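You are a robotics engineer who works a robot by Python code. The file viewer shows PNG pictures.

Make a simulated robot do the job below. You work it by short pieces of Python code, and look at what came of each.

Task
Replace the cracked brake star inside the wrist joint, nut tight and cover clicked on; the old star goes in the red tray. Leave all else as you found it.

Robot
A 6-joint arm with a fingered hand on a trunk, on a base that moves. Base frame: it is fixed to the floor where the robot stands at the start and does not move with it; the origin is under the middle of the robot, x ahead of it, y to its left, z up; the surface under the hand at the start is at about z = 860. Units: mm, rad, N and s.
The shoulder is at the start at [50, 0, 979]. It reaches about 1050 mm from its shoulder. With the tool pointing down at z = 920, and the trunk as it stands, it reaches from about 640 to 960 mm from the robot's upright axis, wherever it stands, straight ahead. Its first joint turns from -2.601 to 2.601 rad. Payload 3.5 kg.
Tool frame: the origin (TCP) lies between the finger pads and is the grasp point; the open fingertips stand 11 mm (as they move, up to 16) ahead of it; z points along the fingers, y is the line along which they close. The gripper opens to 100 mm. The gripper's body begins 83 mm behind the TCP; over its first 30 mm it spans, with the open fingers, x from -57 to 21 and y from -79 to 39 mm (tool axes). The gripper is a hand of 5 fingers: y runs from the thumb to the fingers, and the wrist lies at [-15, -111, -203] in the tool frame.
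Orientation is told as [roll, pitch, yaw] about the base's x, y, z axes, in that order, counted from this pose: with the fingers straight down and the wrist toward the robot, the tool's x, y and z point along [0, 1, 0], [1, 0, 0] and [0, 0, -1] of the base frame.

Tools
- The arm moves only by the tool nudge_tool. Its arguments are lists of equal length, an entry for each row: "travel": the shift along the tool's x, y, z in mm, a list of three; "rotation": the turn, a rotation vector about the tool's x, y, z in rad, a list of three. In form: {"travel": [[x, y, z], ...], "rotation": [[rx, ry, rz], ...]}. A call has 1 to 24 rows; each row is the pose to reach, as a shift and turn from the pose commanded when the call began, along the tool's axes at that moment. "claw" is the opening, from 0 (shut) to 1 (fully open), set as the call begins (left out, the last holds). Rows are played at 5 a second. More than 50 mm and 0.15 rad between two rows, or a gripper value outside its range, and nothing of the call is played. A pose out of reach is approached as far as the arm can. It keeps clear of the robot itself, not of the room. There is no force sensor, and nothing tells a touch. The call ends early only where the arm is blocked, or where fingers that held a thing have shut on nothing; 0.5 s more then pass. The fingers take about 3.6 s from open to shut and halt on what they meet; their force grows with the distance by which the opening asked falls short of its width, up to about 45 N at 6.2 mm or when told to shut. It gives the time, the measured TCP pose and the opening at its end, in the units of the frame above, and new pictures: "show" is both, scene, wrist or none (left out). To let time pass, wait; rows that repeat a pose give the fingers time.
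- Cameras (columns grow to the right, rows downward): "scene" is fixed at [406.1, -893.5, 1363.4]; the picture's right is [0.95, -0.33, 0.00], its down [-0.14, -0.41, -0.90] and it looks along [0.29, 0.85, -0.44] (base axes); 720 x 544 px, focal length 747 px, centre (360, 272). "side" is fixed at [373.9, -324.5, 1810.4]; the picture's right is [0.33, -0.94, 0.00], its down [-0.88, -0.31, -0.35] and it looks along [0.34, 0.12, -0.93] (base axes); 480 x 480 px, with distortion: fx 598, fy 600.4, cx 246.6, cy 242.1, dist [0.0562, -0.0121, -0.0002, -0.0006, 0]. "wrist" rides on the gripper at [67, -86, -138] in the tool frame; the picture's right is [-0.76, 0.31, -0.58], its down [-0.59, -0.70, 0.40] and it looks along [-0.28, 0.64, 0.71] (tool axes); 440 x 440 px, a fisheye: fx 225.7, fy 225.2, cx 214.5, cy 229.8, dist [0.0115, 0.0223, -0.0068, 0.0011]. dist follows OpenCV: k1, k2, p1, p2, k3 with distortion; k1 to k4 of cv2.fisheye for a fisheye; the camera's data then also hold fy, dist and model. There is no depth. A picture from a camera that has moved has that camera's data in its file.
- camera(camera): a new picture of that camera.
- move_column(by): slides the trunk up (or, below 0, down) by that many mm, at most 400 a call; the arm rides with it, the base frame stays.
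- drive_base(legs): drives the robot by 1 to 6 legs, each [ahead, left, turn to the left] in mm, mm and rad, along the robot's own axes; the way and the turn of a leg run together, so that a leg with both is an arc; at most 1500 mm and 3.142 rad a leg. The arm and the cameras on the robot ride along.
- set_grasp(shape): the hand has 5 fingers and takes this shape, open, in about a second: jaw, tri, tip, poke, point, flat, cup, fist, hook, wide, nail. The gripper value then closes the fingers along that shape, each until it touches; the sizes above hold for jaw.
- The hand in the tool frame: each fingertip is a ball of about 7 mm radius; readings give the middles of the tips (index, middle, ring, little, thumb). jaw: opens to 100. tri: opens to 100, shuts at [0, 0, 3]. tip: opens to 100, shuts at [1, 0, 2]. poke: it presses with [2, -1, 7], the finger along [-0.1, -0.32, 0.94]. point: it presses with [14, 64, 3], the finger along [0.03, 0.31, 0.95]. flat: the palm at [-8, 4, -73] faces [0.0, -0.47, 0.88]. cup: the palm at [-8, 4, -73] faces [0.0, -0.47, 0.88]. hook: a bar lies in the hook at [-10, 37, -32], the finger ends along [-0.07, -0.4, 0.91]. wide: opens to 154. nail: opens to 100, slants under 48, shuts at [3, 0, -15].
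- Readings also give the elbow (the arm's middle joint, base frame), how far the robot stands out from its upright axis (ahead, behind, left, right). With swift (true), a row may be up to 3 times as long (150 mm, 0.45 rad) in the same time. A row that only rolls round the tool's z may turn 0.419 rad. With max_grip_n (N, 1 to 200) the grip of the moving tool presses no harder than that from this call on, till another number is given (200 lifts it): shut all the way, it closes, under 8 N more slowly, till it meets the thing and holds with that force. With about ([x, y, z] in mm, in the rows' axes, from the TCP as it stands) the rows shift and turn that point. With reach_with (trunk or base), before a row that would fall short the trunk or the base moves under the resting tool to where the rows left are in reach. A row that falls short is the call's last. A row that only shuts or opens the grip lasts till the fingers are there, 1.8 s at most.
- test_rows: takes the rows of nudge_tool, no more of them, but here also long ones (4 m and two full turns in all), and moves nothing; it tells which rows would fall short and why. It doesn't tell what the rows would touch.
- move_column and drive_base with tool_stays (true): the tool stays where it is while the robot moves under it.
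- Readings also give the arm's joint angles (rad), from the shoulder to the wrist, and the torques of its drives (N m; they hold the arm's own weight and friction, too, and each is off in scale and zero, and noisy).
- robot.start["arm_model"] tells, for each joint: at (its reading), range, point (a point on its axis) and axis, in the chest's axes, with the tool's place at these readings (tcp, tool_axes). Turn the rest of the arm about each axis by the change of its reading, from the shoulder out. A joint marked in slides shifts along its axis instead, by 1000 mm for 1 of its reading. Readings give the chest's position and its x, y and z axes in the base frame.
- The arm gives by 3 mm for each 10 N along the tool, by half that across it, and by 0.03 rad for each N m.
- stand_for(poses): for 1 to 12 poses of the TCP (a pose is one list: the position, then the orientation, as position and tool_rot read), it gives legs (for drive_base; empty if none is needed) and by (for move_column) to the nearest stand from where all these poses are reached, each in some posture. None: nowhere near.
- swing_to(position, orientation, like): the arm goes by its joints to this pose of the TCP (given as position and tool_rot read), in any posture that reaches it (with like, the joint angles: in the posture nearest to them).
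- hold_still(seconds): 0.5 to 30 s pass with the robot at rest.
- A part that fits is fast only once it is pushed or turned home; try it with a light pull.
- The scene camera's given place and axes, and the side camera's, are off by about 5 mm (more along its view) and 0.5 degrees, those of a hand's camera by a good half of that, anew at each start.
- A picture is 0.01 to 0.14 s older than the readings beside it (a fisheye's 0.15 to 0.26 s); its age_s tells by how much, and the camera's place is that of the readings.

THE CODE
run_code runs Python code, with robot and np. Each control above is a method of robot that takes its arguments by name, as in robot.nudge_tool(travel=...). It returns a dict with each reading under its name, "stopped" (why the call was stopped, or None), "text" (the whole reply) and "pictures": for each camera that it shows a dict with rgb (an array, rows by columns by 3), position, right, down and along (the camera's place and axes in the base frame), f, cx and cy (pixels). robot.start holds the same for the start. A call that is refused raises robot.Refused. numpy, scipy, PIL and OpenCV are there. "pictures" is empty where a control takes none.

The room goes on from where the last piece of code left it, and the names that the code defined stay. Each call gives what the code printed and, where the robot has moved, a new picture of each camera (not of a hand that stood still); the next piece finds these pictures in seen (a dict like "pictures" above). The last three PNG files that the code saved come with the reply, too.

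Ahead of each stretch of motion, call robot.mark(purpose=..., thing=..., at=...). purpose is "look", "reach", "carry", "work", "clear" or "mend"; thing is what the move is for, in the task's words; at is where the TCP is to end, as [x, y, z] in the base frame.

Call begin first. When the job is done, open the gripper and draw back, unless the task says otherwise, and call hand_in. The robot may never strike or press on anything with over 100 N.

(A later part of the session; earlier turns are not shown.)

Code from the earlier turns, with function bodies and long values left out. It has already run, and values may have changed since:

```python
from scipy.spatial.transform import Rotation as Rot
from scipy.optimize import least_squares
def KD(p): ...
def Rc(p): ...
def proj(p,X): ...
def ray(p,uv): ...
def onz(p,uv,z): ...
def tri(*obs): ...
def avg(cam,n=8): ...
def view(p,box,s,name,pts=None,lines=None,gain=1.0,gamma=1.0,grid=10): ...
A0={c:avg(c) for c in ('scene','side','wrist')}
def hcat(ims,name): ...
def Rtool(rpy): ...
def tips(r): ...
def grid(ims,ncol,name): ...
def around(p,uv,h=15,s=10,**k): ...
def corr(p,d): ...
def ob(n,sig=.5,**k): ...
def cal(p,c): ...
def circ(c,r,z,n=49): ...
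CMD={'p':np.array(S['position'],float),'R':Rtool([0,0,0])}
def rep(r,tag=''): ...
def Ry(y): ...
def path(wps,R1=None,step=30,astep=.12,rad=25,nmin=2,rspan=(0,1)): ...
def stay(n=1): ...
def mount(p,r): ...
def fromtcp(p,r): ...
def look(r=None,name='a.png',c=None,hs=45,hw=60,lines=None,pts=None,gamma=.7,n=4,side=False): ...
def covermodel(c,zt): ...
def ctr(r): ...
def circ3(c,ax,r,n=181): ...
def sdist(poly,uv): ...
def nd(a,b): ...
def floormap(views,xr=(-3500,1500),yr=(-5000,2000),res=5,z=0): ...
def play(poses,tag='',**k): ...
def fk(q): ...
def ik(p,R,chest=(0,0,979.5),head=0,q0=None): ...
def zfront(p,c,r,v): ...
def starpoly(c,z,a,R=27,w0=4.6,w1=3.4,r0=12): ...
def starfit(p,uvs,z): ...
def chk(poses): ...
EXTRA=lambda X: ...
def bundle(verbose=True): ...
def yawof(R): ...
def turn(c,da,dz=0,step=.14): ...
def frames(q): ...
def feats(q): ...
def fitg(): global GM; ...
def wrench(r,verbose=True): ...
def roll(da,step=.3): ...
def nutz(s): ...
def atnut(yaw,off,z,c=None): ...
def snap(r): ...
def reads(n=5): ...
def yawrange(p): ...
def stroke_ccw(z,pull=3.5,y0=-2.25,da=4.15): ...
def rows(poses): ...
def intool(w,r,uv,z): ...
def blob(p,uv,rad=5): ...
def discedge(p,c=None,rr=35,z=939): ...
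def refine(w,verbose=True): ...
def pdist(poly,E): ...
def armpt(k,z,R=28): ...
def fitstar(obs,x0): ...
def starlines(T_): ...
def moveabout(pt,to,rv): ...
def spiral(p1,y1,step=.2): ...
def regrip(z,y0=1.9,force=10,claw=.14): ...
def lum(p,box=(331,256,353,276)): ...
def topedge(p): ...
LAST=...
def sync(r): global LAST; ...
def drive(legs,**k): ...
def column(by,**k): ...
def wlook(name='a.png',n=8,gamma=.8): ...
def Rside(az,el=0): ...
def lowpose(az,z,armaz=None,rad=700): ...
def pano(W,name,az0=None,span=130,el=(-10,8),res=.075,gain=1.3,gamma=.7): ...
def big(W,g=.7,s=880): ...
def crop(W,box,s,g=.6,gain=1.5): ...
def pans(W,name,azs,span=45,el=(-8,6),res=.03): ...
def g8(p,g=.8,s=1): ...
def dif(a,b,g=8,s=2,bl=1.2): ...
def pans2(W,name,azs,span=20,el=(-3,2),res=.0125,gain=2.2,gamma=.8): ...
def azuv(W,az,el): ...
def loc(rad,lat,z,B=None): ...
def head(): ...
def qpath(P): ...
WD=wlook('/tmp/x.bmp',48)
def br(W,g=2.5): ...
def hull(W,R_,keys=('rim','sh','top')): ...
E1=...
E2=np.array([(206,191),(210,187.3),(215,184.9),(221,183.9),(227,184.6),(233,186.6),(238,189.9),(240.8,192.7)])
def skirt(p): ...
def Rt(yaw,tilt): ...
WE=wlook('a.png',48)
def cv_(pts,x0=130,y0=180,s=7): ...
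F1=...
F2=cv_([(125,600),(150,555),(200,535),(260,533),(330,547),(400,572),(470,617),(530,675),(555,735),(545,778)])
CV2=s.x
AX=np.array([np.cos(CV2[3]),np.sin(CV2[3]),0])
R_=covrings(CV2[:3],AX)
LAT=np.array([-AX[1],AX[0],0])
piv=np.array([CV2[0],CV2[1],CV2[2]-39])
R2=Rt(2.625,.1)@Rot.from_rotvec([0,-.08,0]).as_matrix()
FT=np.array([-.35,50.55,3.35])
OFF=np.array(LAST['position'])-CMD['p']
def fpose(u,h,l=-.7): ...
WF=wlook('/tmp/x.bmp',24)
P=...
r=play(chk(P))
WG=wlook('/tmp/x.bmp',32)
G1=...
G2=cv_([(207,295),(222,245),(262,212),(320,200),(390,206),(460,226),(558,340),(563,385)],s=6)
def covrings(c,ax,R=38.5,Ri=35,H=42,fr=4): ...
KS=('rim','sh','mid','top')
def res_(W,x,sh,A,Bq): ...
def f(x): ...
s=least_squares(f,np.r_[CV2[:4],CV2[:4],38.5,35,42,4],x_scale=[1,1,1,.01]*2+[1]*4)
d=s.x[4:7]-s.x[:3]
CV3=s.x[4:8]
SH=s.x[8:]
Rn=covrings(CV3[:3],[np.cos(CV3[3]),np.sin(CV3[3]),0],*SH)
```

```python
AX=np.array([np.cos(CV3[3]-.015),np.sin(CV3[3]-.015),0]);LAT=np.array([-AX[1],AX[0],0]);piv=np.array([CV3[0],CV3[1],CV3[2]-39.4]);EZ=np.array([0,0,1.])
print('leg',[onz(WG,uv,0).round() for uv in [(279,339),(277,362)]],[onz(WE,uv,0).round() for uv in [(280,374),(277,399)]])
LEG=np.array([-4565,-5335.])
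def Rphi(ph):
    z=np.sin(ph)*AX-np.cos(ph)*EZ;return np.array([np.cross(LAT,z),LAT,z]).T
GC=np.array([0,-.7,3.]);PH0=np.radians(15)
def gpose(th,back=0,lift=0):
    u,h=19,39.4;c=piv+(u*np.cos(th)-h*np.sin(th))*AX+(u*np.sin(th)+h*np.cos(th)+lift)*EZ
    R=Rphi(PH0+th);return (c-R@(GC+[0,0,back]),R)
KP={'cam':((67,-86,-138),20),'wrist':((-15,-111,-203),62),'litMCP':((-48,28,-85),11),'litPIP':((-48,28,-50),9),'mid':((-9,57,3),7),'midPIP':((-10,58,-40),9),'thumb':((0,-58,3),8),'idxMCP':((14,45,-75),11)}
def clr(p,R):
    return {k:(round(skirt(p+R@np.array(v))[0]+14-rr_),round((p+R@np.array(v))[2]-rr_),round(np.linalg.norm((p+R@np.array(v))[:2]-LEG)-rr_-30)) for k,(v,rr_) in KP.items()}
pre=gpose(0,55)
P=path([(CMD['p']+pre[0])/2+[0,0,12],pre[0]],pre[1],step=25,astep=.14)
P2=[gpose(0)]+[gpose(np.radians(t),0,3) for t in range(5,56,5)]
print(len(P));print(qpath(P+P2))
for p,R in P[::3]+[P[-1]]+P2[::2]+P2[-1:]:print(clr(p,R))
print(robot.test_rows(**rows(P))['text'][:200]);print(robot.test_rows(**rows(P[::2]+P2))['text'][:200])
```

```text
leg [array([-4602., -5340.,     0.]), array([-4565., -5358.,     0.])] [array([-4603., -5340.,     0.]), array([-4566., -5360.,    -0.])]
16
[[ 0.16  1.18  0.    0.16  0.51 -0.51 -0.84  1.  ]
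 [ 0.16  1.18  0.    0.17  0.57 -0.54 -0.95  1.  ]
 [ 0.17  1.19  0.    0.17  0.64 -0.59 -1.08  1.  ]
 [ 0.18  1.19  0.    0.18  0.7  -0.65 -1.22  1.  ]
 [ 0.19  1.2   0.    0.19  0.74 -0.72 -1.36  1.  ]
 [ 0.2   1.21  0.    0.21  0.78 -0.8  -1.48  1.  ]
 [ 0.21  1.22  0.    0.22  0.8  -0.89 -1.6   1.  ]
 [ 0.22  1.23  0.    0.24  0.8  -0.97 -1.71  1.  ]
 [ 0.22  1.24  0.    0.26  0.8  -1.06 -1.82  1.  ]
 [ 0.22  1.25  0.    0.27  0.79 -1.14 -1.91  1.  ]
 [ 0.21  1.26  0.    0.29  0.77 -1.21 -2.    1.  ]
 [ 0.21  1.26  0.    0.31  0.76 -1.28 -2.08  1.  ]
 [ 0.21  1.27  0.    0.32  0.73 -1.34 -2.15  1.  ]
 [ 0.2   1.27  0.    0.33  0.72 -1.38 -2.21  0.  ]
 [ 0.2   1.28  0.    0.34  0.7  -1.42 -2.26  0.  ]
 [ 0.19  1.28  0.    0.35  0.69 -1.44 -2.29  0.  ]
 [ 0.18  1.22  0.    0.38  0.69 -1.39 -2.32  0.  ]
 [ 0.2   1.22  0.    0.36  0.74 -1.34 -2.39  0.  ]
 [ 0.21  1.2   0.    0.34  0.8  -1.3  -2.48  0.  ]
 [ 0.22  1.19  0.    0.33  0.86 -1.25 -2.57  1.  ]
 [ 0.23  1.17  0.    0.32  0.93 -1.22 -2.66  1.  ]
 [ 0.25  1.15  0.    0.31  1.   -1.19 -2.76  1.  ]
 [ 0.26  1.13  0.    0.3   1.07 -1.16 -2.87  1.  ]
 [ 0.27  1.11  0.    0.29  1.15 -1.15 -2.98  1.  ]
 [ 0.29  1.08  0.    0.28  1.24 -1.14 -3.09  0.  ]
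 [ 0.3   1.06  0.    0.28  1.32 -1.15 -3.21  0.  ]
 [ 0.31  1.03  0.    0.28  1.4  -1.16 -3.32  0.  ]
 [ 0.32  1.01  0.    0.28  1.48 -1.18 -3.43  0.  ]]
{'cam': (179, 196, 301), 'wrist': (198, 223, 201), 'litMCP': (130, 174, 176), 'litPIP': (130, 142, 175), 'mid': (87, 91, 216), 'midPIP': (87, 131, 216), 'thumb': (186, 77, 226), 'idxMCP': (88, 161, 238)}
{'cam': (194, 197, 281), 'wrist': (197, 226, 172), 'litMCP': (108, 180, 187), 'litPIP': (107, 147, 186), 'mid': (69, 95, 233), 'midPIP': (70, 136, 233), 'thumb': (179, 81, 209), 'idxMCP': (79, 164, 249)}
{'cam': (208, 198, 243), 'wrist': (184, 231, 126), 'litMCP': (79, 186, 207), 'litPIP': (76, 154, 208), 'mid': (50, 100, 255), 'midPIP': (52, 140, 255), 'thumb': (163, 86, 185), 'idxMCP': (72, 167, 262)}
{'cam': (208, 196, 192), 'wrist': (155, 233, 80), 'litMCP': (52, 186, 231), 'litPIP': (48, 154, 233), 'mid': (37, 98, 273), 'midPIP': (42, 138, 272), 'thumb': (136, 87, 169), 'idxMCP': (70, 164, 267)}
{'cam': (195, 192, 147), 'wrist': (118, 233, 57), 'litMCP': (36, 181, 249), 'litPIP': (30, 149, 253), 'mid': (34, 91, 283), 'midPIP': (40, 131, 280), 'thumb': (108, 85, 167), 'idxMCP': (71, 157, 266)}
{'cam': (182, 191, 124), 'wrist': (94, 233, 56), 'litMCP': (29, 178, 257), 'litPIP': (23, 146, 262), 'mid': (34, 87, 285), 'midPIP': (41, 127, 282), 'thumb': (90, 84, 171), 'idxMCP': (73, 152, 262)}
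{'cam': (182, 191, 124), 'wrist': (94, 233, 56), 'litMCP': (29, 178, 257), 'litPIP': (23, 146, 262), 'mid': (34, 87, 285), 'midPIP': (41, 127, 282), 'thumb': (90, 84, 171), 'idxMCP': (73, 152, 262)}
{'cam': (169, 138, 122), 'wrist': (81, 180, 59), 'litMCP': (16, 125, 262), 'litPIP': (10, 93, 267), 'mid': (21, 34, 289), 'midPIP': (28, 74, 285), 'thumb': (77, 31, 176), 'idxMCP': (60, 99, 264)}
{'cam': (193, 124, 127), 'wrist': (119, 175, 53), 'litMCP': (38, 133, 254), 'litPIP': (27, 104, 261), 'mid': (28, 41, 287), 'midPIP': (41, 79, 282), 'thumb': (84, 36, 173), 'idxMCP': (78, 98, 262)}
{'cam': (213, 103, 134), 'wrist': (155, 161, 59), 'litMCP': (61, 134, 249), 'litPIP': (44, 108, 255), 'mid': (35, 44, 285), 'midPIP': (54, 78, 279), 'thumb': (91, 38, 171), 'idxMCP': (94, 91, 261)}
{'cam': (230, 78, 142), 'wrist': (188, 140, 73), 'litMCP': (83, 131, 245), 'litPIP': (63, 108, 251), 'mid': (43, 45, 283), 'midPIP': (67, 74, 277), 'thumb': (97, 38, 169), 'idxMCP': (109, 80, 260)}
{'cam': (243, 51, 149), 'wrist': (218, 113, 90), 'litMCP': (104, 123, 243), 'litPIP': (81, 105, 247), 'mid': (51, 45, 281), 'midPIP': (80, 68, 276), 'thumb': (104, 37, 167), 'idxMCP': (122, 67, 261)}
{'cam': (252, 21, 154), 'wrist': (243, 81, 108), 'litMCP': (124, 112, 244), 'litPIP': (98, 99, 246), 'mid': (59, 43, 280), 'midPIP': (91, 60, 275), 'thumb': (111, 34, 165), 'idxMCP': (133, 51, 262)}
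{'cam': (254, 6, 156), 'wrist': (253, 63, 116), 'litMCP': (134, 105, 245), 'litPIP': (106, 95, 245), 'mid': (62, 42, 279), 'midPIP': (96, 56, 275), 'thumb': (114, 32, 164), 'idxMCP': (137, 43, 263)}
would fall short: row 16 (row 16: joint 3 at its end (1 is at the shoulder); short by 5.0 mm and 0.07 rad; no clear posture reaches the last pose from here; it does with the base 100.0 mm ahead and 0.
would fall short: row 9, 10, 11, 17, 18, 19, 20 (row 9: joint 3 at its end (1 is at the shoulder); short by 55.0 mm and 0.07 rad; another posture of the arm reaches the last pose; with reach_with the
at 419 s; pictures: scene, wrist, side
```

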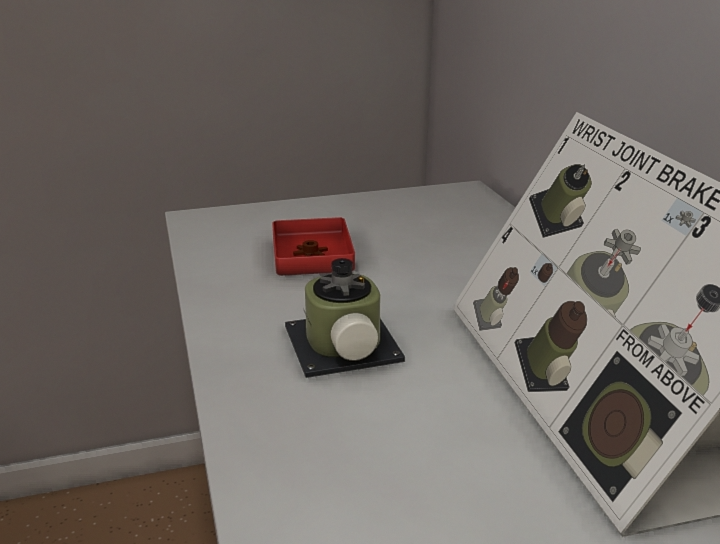

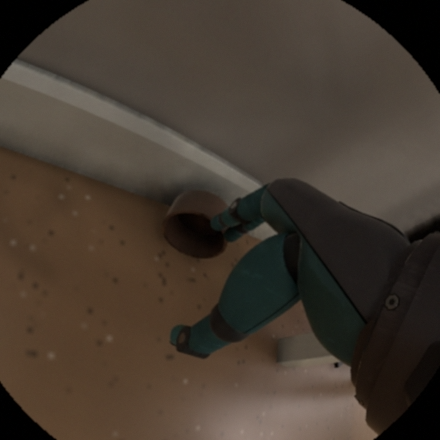

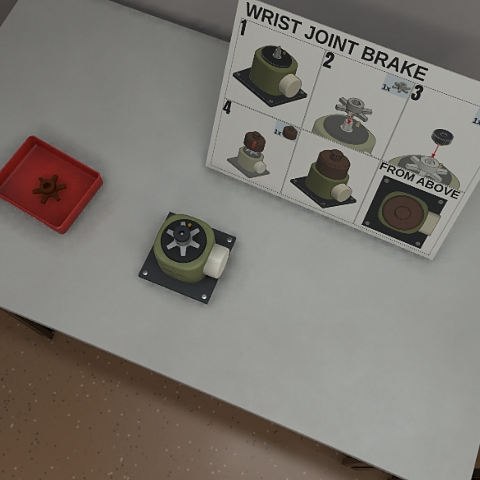

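```python
LEG=np.array([-4574,-5331.])
ch0=np.array(LAST['chest position']);hd=head();ch1=ch0+90*np.array([np.cos(hd),np.sin(hd),0])
def upose(t,TH=52,yaw=-.5,rl=0.17,lift=3,shift=25):
    th=np.radians(TH)*t;u,h=19,39.4
    Q=Rot.from_rotvec(EZ*yaw*t)*Rot.from_rotvec(-LAT*th)*Rot.from_rotvec(-AX*rl*t)
    c=piv+(u*np.cos(th)-h*np.sin(th)-shift*t)*AX+(u*np.sin(th)+h*np.cos(th)+lift)*EZ
    R=Q.as_matrix()@Rphi(PH0);return (c-R@GC,R)
print(np.abs(upose(1,50,0,0,3,0)[1]-gpose(np.radians(50),0,3)[1]).max())
for yaw in (-.3,-.6,-.9):
    q=LAST['joint angles']
    for p,R in P+[gpose(0)]:q,ok=ik(p,R,ch1,hd,q)
    print(yaw,q,ok)
    for t in np.linspace(.2,1,5):
        p,R=upose(t,yaw=yaw);q,ok=ik(p,R,ch1,hd,q);c=clr(p,R);print('  ',q,ok,c['cam'],c['wrist'],c['idxMCP'],c['midPIP'],c['litPIP'])
```

```text
1.1102230246251565e-16
-0.3 [ 0.21  1.19  0.    0.29  0.69 -1.37 -2.36] True
   [ 0.23  1.16  0.    0.25  0.8  -1.21 -2.49] True (198, 126, 144) (126, 179, 66) (78, 96, 265) (42, 77, 281) (30, 103, 257)
   [ 0.25  1.11  0.    0.2   0.93 -1.04 -2.66] True (222, 106, 170) (167, 166, 97) (93, 87, 271) (55, 74, 281) (49, 106, 253)
   [ 0.26  1.04  0.    0.17  1.13 -0.89 -2.9 ] True (241, 82, 198) (202, 146, 138) (105, 74, 278) (66, 68, 282) (68, 105, 253)
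   [ 0.27  0.97  0.    0.14  1.42 -0.77 -3.22] False (255, 54, 224) (230, 118, 182) (114, 59, 285) (76, 61, 284) (86, 101, 256)
   [ 0.26  0.88  0.    0.13  1.79 -0.72 -3.62] False (263, 23, 247) (251, 83, 223) (120, 43, 292) (85, 52, 286) (101, 94, 261)
-0.6 [ 0.21  1.19  0.    0.29  0.69 -1.37 -2.36] True
   [ 0.23  1.15  0.    0.24  0.81 -1.17 -2.45] True (198, 126, 152) (129, 179, 72) (74, 96, 268) (38, 77, 282) (29, 103, 256)
   [ 0.24  1.1   0.    0.19  0.95 -0.94 -2.59] True (220, 106, 189) (168, 166, 114) (84, 87, 276) (47, 74, 283) (47, 106, 252)
   [ 0.23  1.03  0.    0.15  1.19 -0.71 -2.82] True (233, 82, 226) (197, 146, 167) (90, 74, 286) (55, 68, 284) (63, 105, 253)
   [ 0.19  0.94  0.    0.12  1.62 -0.51 -3.23] False (239, 54, 261) (214, 118, 221) (93, 59, 295) (61, 61, 285) (77, 101, 257)
   [ 0.13  0.85  0.    0.11  2.35 -0.45 -3.94] False (237, 23, 289) (219, 83, 270) (93, 43, 301) (66, 52, 286) (88, 94, 263)
-0.9 [ 0.21  1.19  0.    0.29  0.69 -1.37 -2.36] True
   [ 0.23  1.15  0.    0.23  0.82 -1.12 -2.41] True (198, 126, 161) (132, 179, 78) (70, 96, 270) (35, 77, 282) (28, 103, 255)
   [ 0.22  1.09  0.    0.18  0.97 -0.83 -2.51] True (215, 106, 207) (168, 166, 132) (75, 87, 281) (41, 74, 283) (45, 106, 251)
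   [ 0.18  1.01  0.    0.13  1.23 -0.52 -2.72] True (220, 82, 253) (187, 146, 195) (75, 74, 292) (45, 68, 284) (59, 105, 252)
   [ 0.1   0.93  0.    0.11  2.01 -0.25 -3.44] False (213, 54, 293) (188, 118, 256) (72, 59, 300) (48, 61, 283) (69, 101, 255)
   [-0.01  0.85  0.    0.11  3.43 -0.35 -4.79] False (197, 23, 325) (172, 83, 310) (67, 43, 305) (51, 52, 281) (76, 94, 261)
at 419 s; pictures: none, as the robot has not moved
```

```python
def sm(t): t=np.clip(t,0,1);return .3*t+.7*t*t*(3-2*t)
def upath(c1,yaw,TH=52,rl=.17,lift=2.5,n=24,t0=.4):
    c0=piv+19*AX+39.4*EZ;out=[]
    for t in np.arange(1,n+1)/n:
        a=sm(t/.8);b=sm((t-t0)/(1-t0));th=np.radians(TH)*b
        Q=Rot.from_rotvec(EZ*yaw*a)*Rot.from_rotvec(-LAT*th)*Rot.from_rotvec(-AX*rl*b)
        c=c0+(np.r_[c1,0]-c0)*sm(t/.7);c[2]=piv[2]+19*np.sin(th)+39.4*np.cos(th)+lift+14*min(1,(1-t)*4)
        R=Q.as_matrix()@Rphi(PH0);out.append((c-R@GC,R))
    return out
for c1 in [(-4680,-5540),(-4700,-5520)]:
  for yaw in (-1.6,-1.9,-2.2):
    q=LAST['joint angles']
    for p,R in P+[gpose(0)]:q,ok=ik(p,R,ch1,hd,q)
    U=upath(c1,yaw);Q=[];C=[]
    for p,R in U:
        q,ok=ik(p,R,ch1,hd,q);Q.append(np.r_[q,ok]);C.append(list(clr(p,R).values()))
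    Q=np.array(Q);C=np.array(C)
    print(c1,yaw,'ok',Q[:,7].all(),'min clr',C.min((0,1)),'max dq',np.abs(np.diff(Q,axis=0)).max(0),'step',max(Rot.from_matrix(U[i][1].T@U[i+1][1]).magnitude() for i in range(23)).round(3));print(Q[[5,11,15,19,23]])
```

```text
Traceback (most recent call last):
  File "code102", line 18, in <module>
    print(c1,yaw,'ok',Q[:,7].all(),'min clr',C.min((0,1)),'max dq',np.abs(np.diff(Q,axis=0)).max(0),'step',max(Rot.from_matrix(U[i][1].T@U[i+1][1]).magnitude() for i in range(23)).round(3));print(Q[[5,11,15,19,23]])
                                                                                                           ^^^^^^^^^^^^^^^^^^^^^^^^^^^^^^^^^^^^^^^^^^^^^^^^^^^^^^^^^^^^^^^^^^^^^^^^^^^^^^
AttributeError: 'float' object has no attribute 'round'
at 419 s; pictures: none, as the robot has not moved
```

```python
for c1 in [(-4680,-5540),(-4700,-5520)]:
  for yaw in (-1.6,-1.9,-2.2):
    q=LAST['joint angles']
    for p,R in P+[gpose(0)]:q,ok=ik(p,R,ch1,hd,q)
    U=upath(c1,yaw);Q=[];C=[]
    for p,R in U:
        q,ok=ik(p,R,ch1,hd,q);Q.append(np.r_[q,ok]);C.append(list(clr(p,R).values()))
    Q=np.array(Q);C=np.array(C)
    print(c1,yaw,'ok',Q[:,7].all(),'min clr',C.min((0,1)),'max dq',np.abs(np.diff(Q,axis=0)).max(0),'step',round(max(Rot.from_matrix(U[i][1].T@U[i+1][1]).magnitude() for i in range(23)),3));print(Q[[5,11,15,19,23]])
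```

```text
(-4680, -5540) -1.6 ok True min clr [11 22 56] max dq [0.05 0.02 0.   0.02 0.5  0.13 0.53 0.  ] step 0.124
[[ 0.23  1.17  0.    0.23  0.76 -1.12 -2.09  1.  ]
 [ 0.18  1.11  0.    0.13  0.65 -0.57 -1.55  1.  ]
 [ 0.01  1.05  0.    0.11 -0.77 -0.33  0.    1.  ]
 [-0.14  0.99  0.    0.15 -1.4  -0.72  0.59  1.  ]
 [-0.19  0.94  0.    0.18 -1.58 -0.89  0.68  1.  ]]
(-4680, -5540) -1.9 ok True min clr [-9 22 56] max dq [0.05 0.01 0.   0.02 0.47 0.14 0.52 0.  ] step 0.14
[[ 0.23  1.17  0.    0.22  0.76 -1.07 -2.03  1.  ]
 [ 0.14  1.1   0.    0.13  0.44 -0.45 -1.18  1.  ]
 [-0.05  1.07  0.    0.13 -0.97 -0.57  0.4   1.  ]
 [-0.18  1.04  0.    0.19 -1.25 -1.    0.63  1.  ]
 [-0.22  0.99  0.    0.23 -1.38 -1.16  0.65  1.  ]]
(-4680, -5540) -2.2 ok True min clr [-62  22  56] max dq [0.05 0.01 0.   0.02 0.45 0.16 0.53 0.  ] step 0.159
[[ 0.22  1.16  0.    0.21  0.77 -1.01 -1.97  1.  ]
 [ 0.09  1.1   0.    0.12  0.07 -0.39 -0.66  1.  ]
 [-0.1   1.09  0.    0.16 -0.98 -0.81  0.61  1.  ]
 [-0.18  1.08  0.    0.24 -1.13 -1.27  0.7   1.  ]
 [-0.21  1.04  0.    0.28 -1.23 -1.41  0.67  1.  ]]
(-4700, -5520) -1.6 ok True min clr [11 22 56] max dq [0.05 0.02 0.   0.02 0.46 0.12 0.49 0.  ] step 0.124
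[[ 0.23  1.18  0.    0.24  0.76 -1.13 -2.08  1.  ]
 [ 0.17  1.12  0.    0.15  0.64 -0.58 -1.53  1.  ]
 [ 0.01  1.07  0.    0.13 -0.73 -0.35 -0.05  1.  ]
 [-0.13  1.02  0.    0.17 -1.38 -0.71  0.56  1.  ]
 [-0.18  0.96  0.    0.2  -1.57 -0.88  0.65  1.  ]]
(-4700, -5520) -1.9 ok True min clr [-29  22  56] max dq [0.05 0.01 0.   0.02 0.45 0.13 0.49 0.  ] step 0.14
[[ 0.22  1.17  0.    0.23  0.76 -1.07 -2.02  1.  ]
 [ 0.13  1.12  0.    0.15  0.42 -0.46 -1.15  1.  ]
 [-0.05  1.09  0.    0.15 -0.94 -0.58  0.36  1.  ]
 [-0.17  1.06  0.    0.21 -1.24 -1.    0.61  1.  ]
 [-0.21  1.01  0.    0.25 -1.37 -1.16  0.63  1.  ]]
(-4700, -5520) -2.2 ok True min clr [-82  22  56] max dq [0.05 0.01 0.   0.02 0.43 0.15 0.5  0.  ] step 0.159
[[ 0.22  1.17  0.    0.22  0.76 -1.02 -1.96  1.  ]
 [ 0.09  1.11  0.    0.14  0.06 -0.41 -0.65  1.  ]
 [-0.09  1.11  0.    0.18 -0.97 -0.82  0.58  1.  ]
 [-0.18  1.09  0.    0.26 -1.12 -1.27  0.68  1.  ]
 [-0.2   1.05  0.    0.3  -1.23 -1.41  0.65  1.  ]]
at 419 s; pictures: none, as the robot has not moved
```

```python
robot.mark(purpose='mend',thing='cover',at=gpose(0)[0].round().tolist())
r=drive([[90,0,0]],tool_stays=True)
pre=gpose(0,50)
P=chk(path([(CMD['p']+pre[0])/2+[0,0,14],pre[0]],pre[1],step=25,astep=.14))
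r=play(P,claw=1)
WH=wlook('a.png',32)
view(br(WH),(110,190,280,360),7,'b.png',grid=10,gamma=.8,lines=[proj(WH,Rn[k]) for k in ('rim','inner','top')],pts=proj(WH,tips(r)))
view(br(WH),(110,190,280,360),7,'c.png',grid=10,gamma=.8)
```

```text
t 421.1 stop None pos [-4674.0, -5563.9, 95.2] err [0. 0. 0.] rot [-0.082, -0.101, 2.621] w 88.0
   tips [[9.1, 50.8, 1.7], [-9.4, 50.8, 4.5], [-24.4, -16.4, -41.3], [-32.6, -15.5, -48.6], [0.2, -51.7, 2.9]]
   q [0.176, 1.115, 0.0, 0.077, 0.546, -0.454, -0.873] tau [-1.04, 12.98, -0.47, -11.92, 0.2, 0.52, -0.08] chest [-4236.7, -6075.2, 529.8]
   base [-4236.5, -6073.7, 2.367] [738.0, 342.0, 310.0, 310.0]
 t 424.7 stop None pos [-4745.6, -5530.3, 89.1] err [-1.1 -0.5 -0.7] rot [-0.258, -0.001, -2.058] w 100.0
   tips [[9.4, 56.2, 0.1], [-9.0, 56.8, 3.7], [-24.4, -16.4, -41.3], [-32.6, -15.5, -48.6], [-0.1, -57.5, 2.7]]
   q [0.213, 1.241, 0.0, 0.267, 0.688, -1.424, -2.328] tau [-0.15, 17.99, -0.02, -8.48, 0.76, -0.35, -0.04] chest [-4236.8, -6075.1, 529.8]
at 425 s; pictures: scene, wrist, side, a.png, b.png, c.png
```

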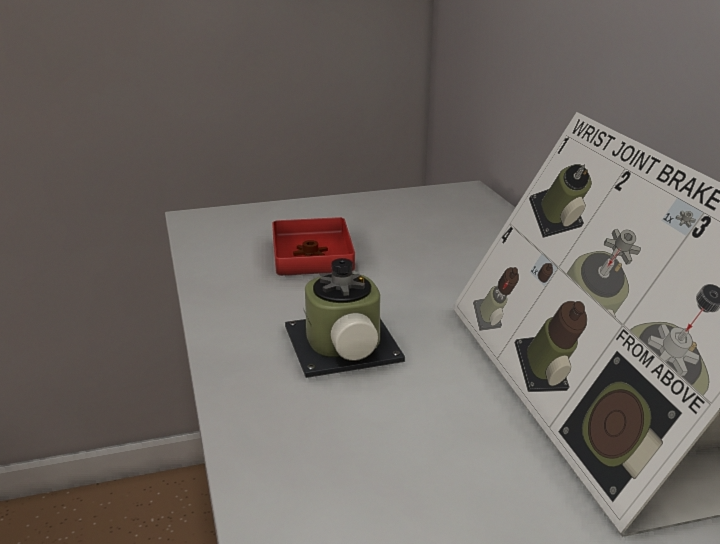

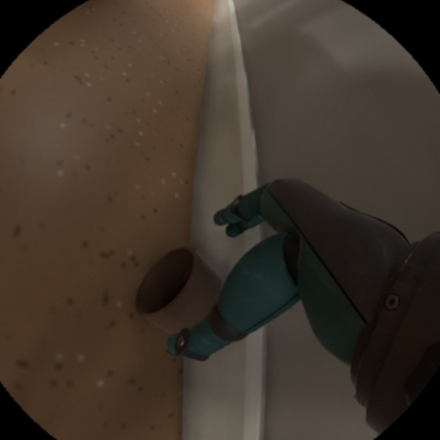

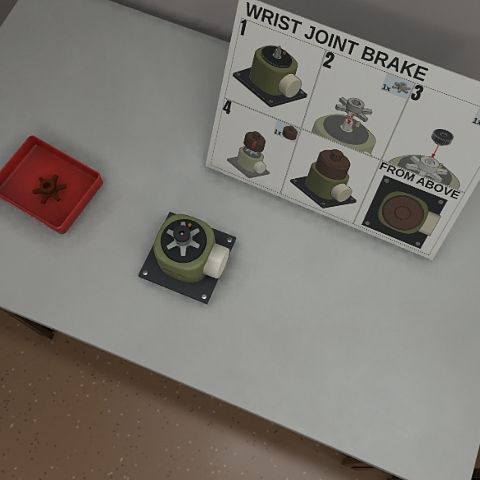

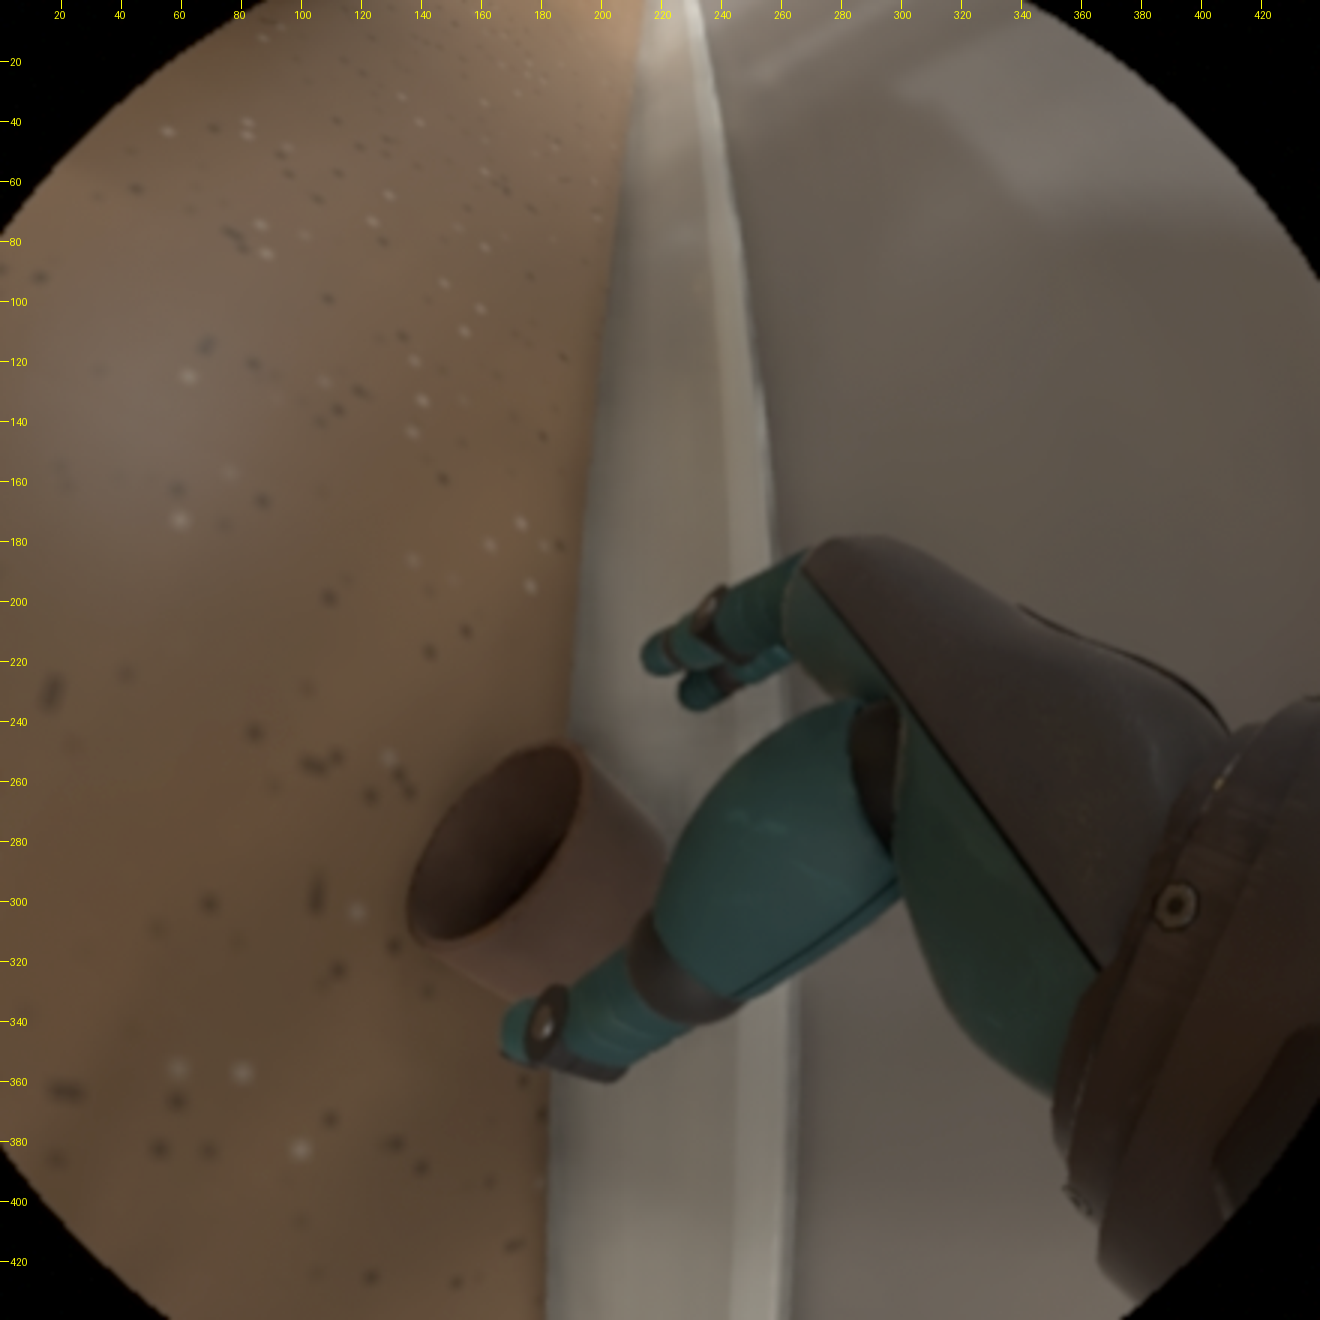

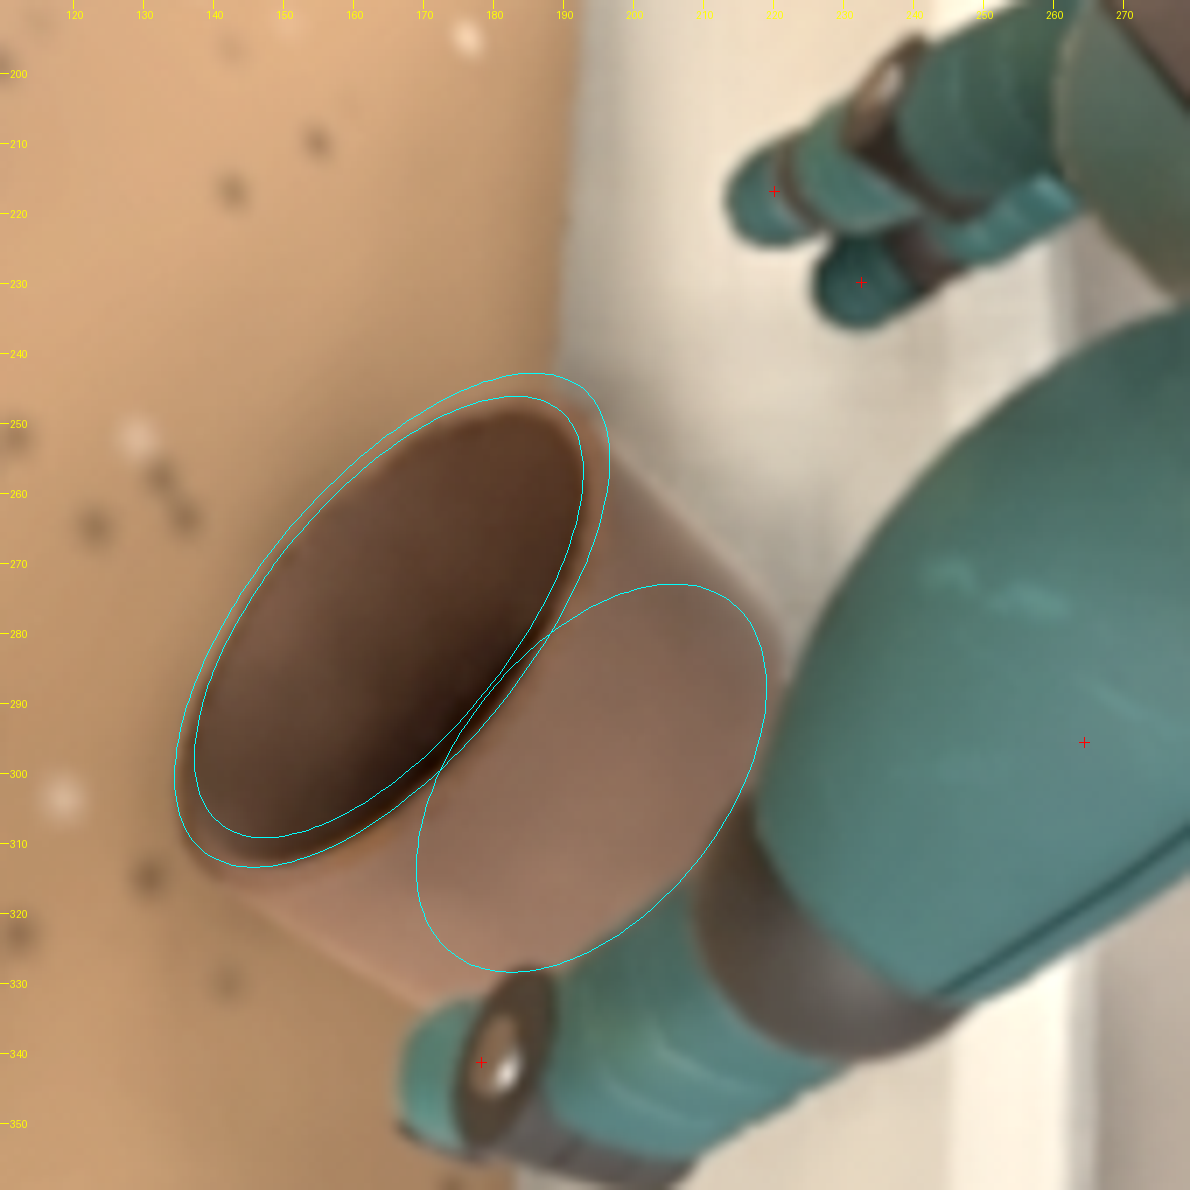

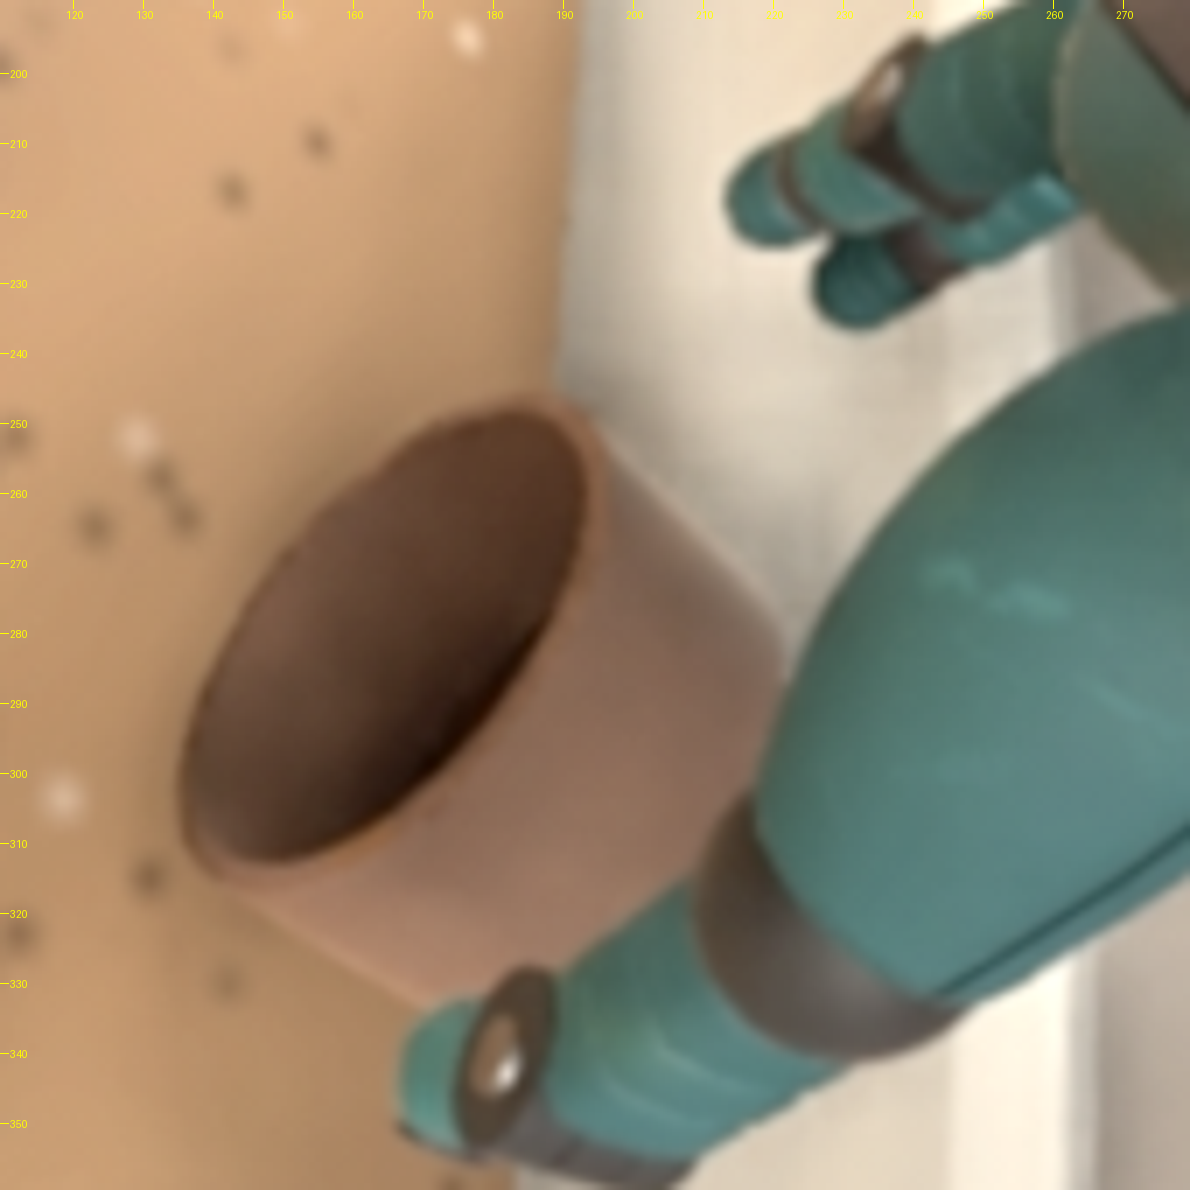

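```python
H1=cv_([(178,800),(190,850),(225,888),(320,945),(410,998),(545,393),(585,412),(660,492),(760,598)],110,190,7)
H2=cv_([(200,830),(235,858),(280,864),(350,840),(420,785),(490,705),(550,610),(583,520),(580,450),(540,413),(490,410),(420,437),(340,505),(260,595),(205,700)],110,190,7)
s=least_squares(lambda x:res_(WH,x,SH,H1,H2),CV3,x_scale=[1,1,1,.01]);d=s.x[:3]-CV3[:3];print(s.x,np.degrees(s.x[3]),np.abs(s.fun).max(),d@AX,d@LAT,d[2])
assert np.linalg.norm(d)<6
CV4=s.x;an=(CV4[3]+CV3[3]-.015)/2
AX=np.array([np.cos(an),np.sin(an),0]);LAT=np.array([-AX[1],AX[0],0]);piv=np.array([CV4[0],CV4[1],CV4[2]-39.4])
OFF=np.array(LAST['position'])-CMD['p']
GC=np.array([0,-.5,2.3]);g=gpose(0)
robot.mark(purpose='mend',thing='cover',at=g[0].round().tolist())
r=play(chk(path([g[0]-OFF],g[1],step=12)),claw=.93)
r=play(stay(3),claw=.74,max_grip_n=9);wrench(r)
WI=wlook('/tmp/x.bmp',24);Rn=covrings(CV4[:3],AX,*SH)
view(br(WI),(110,190,280,360),7,'b.png',grid=10,gamma=.8,lines=[proj(WI,Rn[k]) for k in ('rim','inner')],pts=proj(WI,tips(r)))
print([np.round(((t-piv)@AX,(t-piv)@LAT,t[2]-piv[2],skirt(t)[0]),1) for t in tips(LAST)[[0,1,4]]])
```

```text
[-4739.07 -5528.87    38.9      2.68] 153.67635980598962 1.0673055975394876 0.9180571739722901 -2.6377942111883814 0.25162681789468877
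 t 426.2 stop None pos [-4756.1, -5522.3, 41.3] err [-1.6 -1.9 -0.6] rot [-0.26, -0.004, -2.042] w 92.4
   tips [[8.3, 52.3, 1.0], [-9.3, 53.7, 3.6], [-24.4, -16.4, -41.3], [-32.2, -15.6, -49.8], [0.2, -54.8, 3.2]]
   q [0.206, 1.189, 0.0, 0.297, 0.691, -1.393, -2.37] tau [-0.14, 18.18, 0.09, -10.45, 0.54, -0.29, -0.07] chest [-4236.8, -6075.2, 529.8]
 t 427.9 stop None pos [-4755.9, -5522.2, 41.8] err [-1.4 -1.8 -0.1] rot [-0.26, -0.002, -2.042] w 74.1
   tips [[9.5, 43.2, 2.8], [-9.8, 43.7, 4.8], [-22.9, -19.4, -48.2], [-31.6, -16.0, -56.8], [0.5, -47.2, 2.7]]
   q [0.206, 1.189, 0.0, 0.297, 0.691, -1.393, -2.368] tau [-0.11, 17.18, -0.14, -9.45, 0.49, -0.41, -0.04] chest [-4236.7, -6075.2, 529.8]
res [ 0.42 -0.99 -0.08 -0.12 -0.51 -0.03] ext force/torque on hand [ 1.02  0.29  0.37 -0.16 -0.15 -0.22]
[array([ 9.4, 44.9, 37.2, 36.8]), array([28.6, 45.5, 40.3, 19.2]), array([ 18.4, -45.4,  39.5,  66.3])]
at 428 s; pictures: scene, wrist, side, b.png
```

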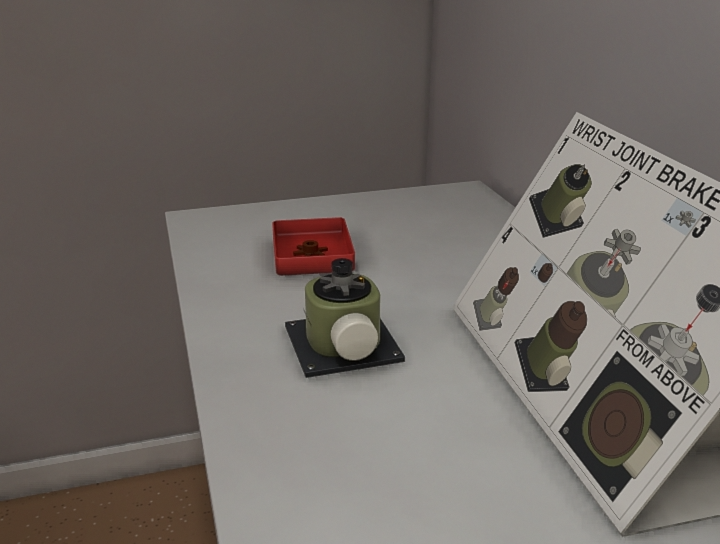

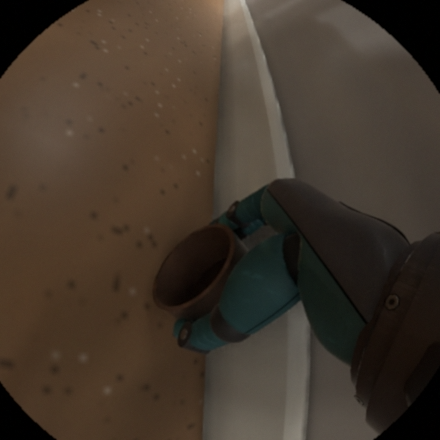

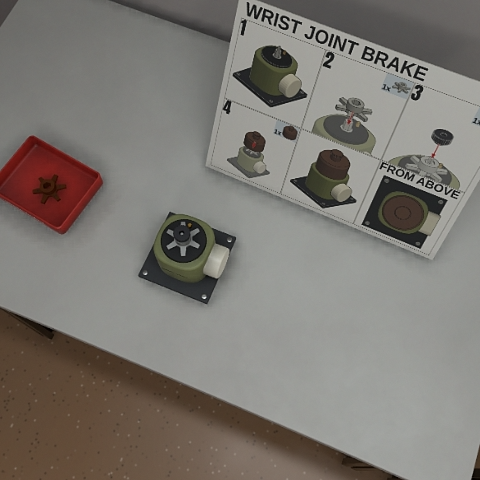

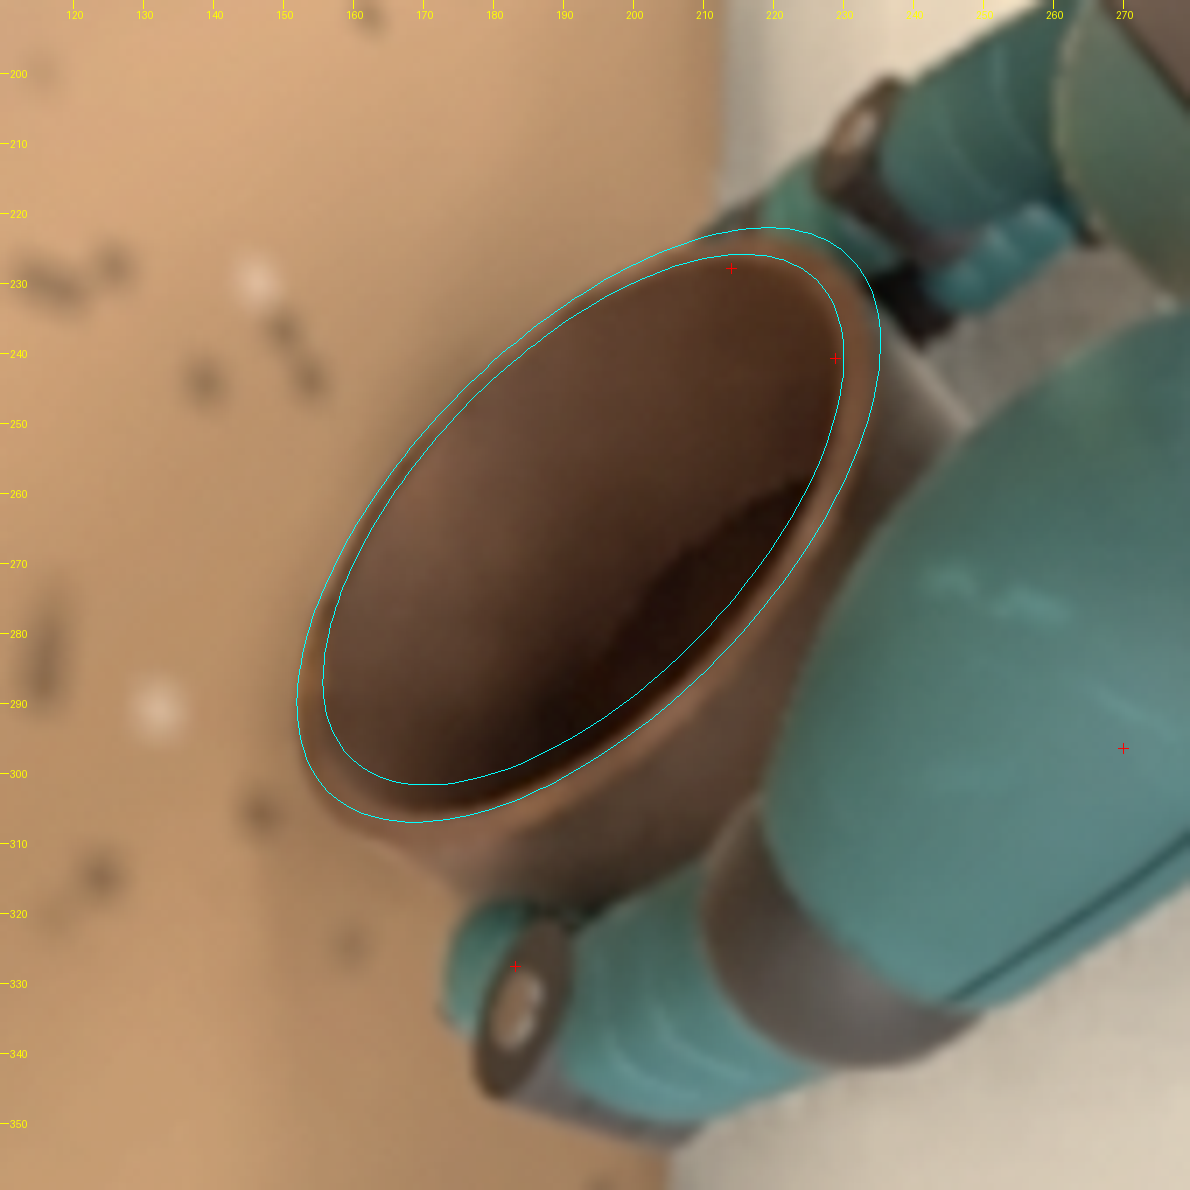

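```python
GC=np.array([0,-2,3.])
U=upath((-4675,-5540),-1.6,n=32,t0=.5,lift=2.5)
U=[(p+(CMD['p']-gpose(0)[0])*max(0,1-(i+1)/4)-EZ*max(0,10-5*i),R) for i,(p,R) in enumerate(U)]
robot.mark(purpose='mend',thing='cover',at=U[-1][0].round().tolist())
print(robot.test_rows(**rows(U[1::2]))['text'][:100]);print(np.array([list(clr(p,R).values()) for p,R in U]).min((0,1)))
r=play(chk(U[:16]));wrench(r)
WJ=wlook('/tmp/x.bmp',24)
view(br(WJ),(110,190,280,360),7,'b.png',grid=10,gamma=.8,lines=[proj(WI,Rn[k]) for k in ('rim','inner')],pts=proj(WJ,tips(r)))
```

```text
every row is in reach
fingertips at the last pose, as now bent (base frame): [[-4713.0, -5518.0, 28.
[12 22 53]
 t 431.6 stop None pos [-4695.4, -5537.5, 57.3] err [-0.2 -1.1 -1. ] rot [-0.262, 0.0, -3.107] w 73.1
   tips [[9.5, 43.2, 2.8], [-9.8, 43.7, 4.8], [-23.3, -19.0, -51.4], [-32.7, -16.9, -59.8], [-0.4, -46.1, 2.3]]
   q [0.206, 1.117, 0.0, 0.145, 0.7, -0.675, -1.562] tau [-0.62, 14.81, -0.21, -11.39, 0.43, 0.19, -0.09] chest [-4236.7, -6075.2, 529.8]
res [-0.09  0.25 -0.35 -0.07 -0.86 -0.07] ext force/torque on hand [ 1.13 -0.52 -0.07 -0.21 -0.27 -0.42]
at 432 s; pictures: scene, wrist, side, b.png
```

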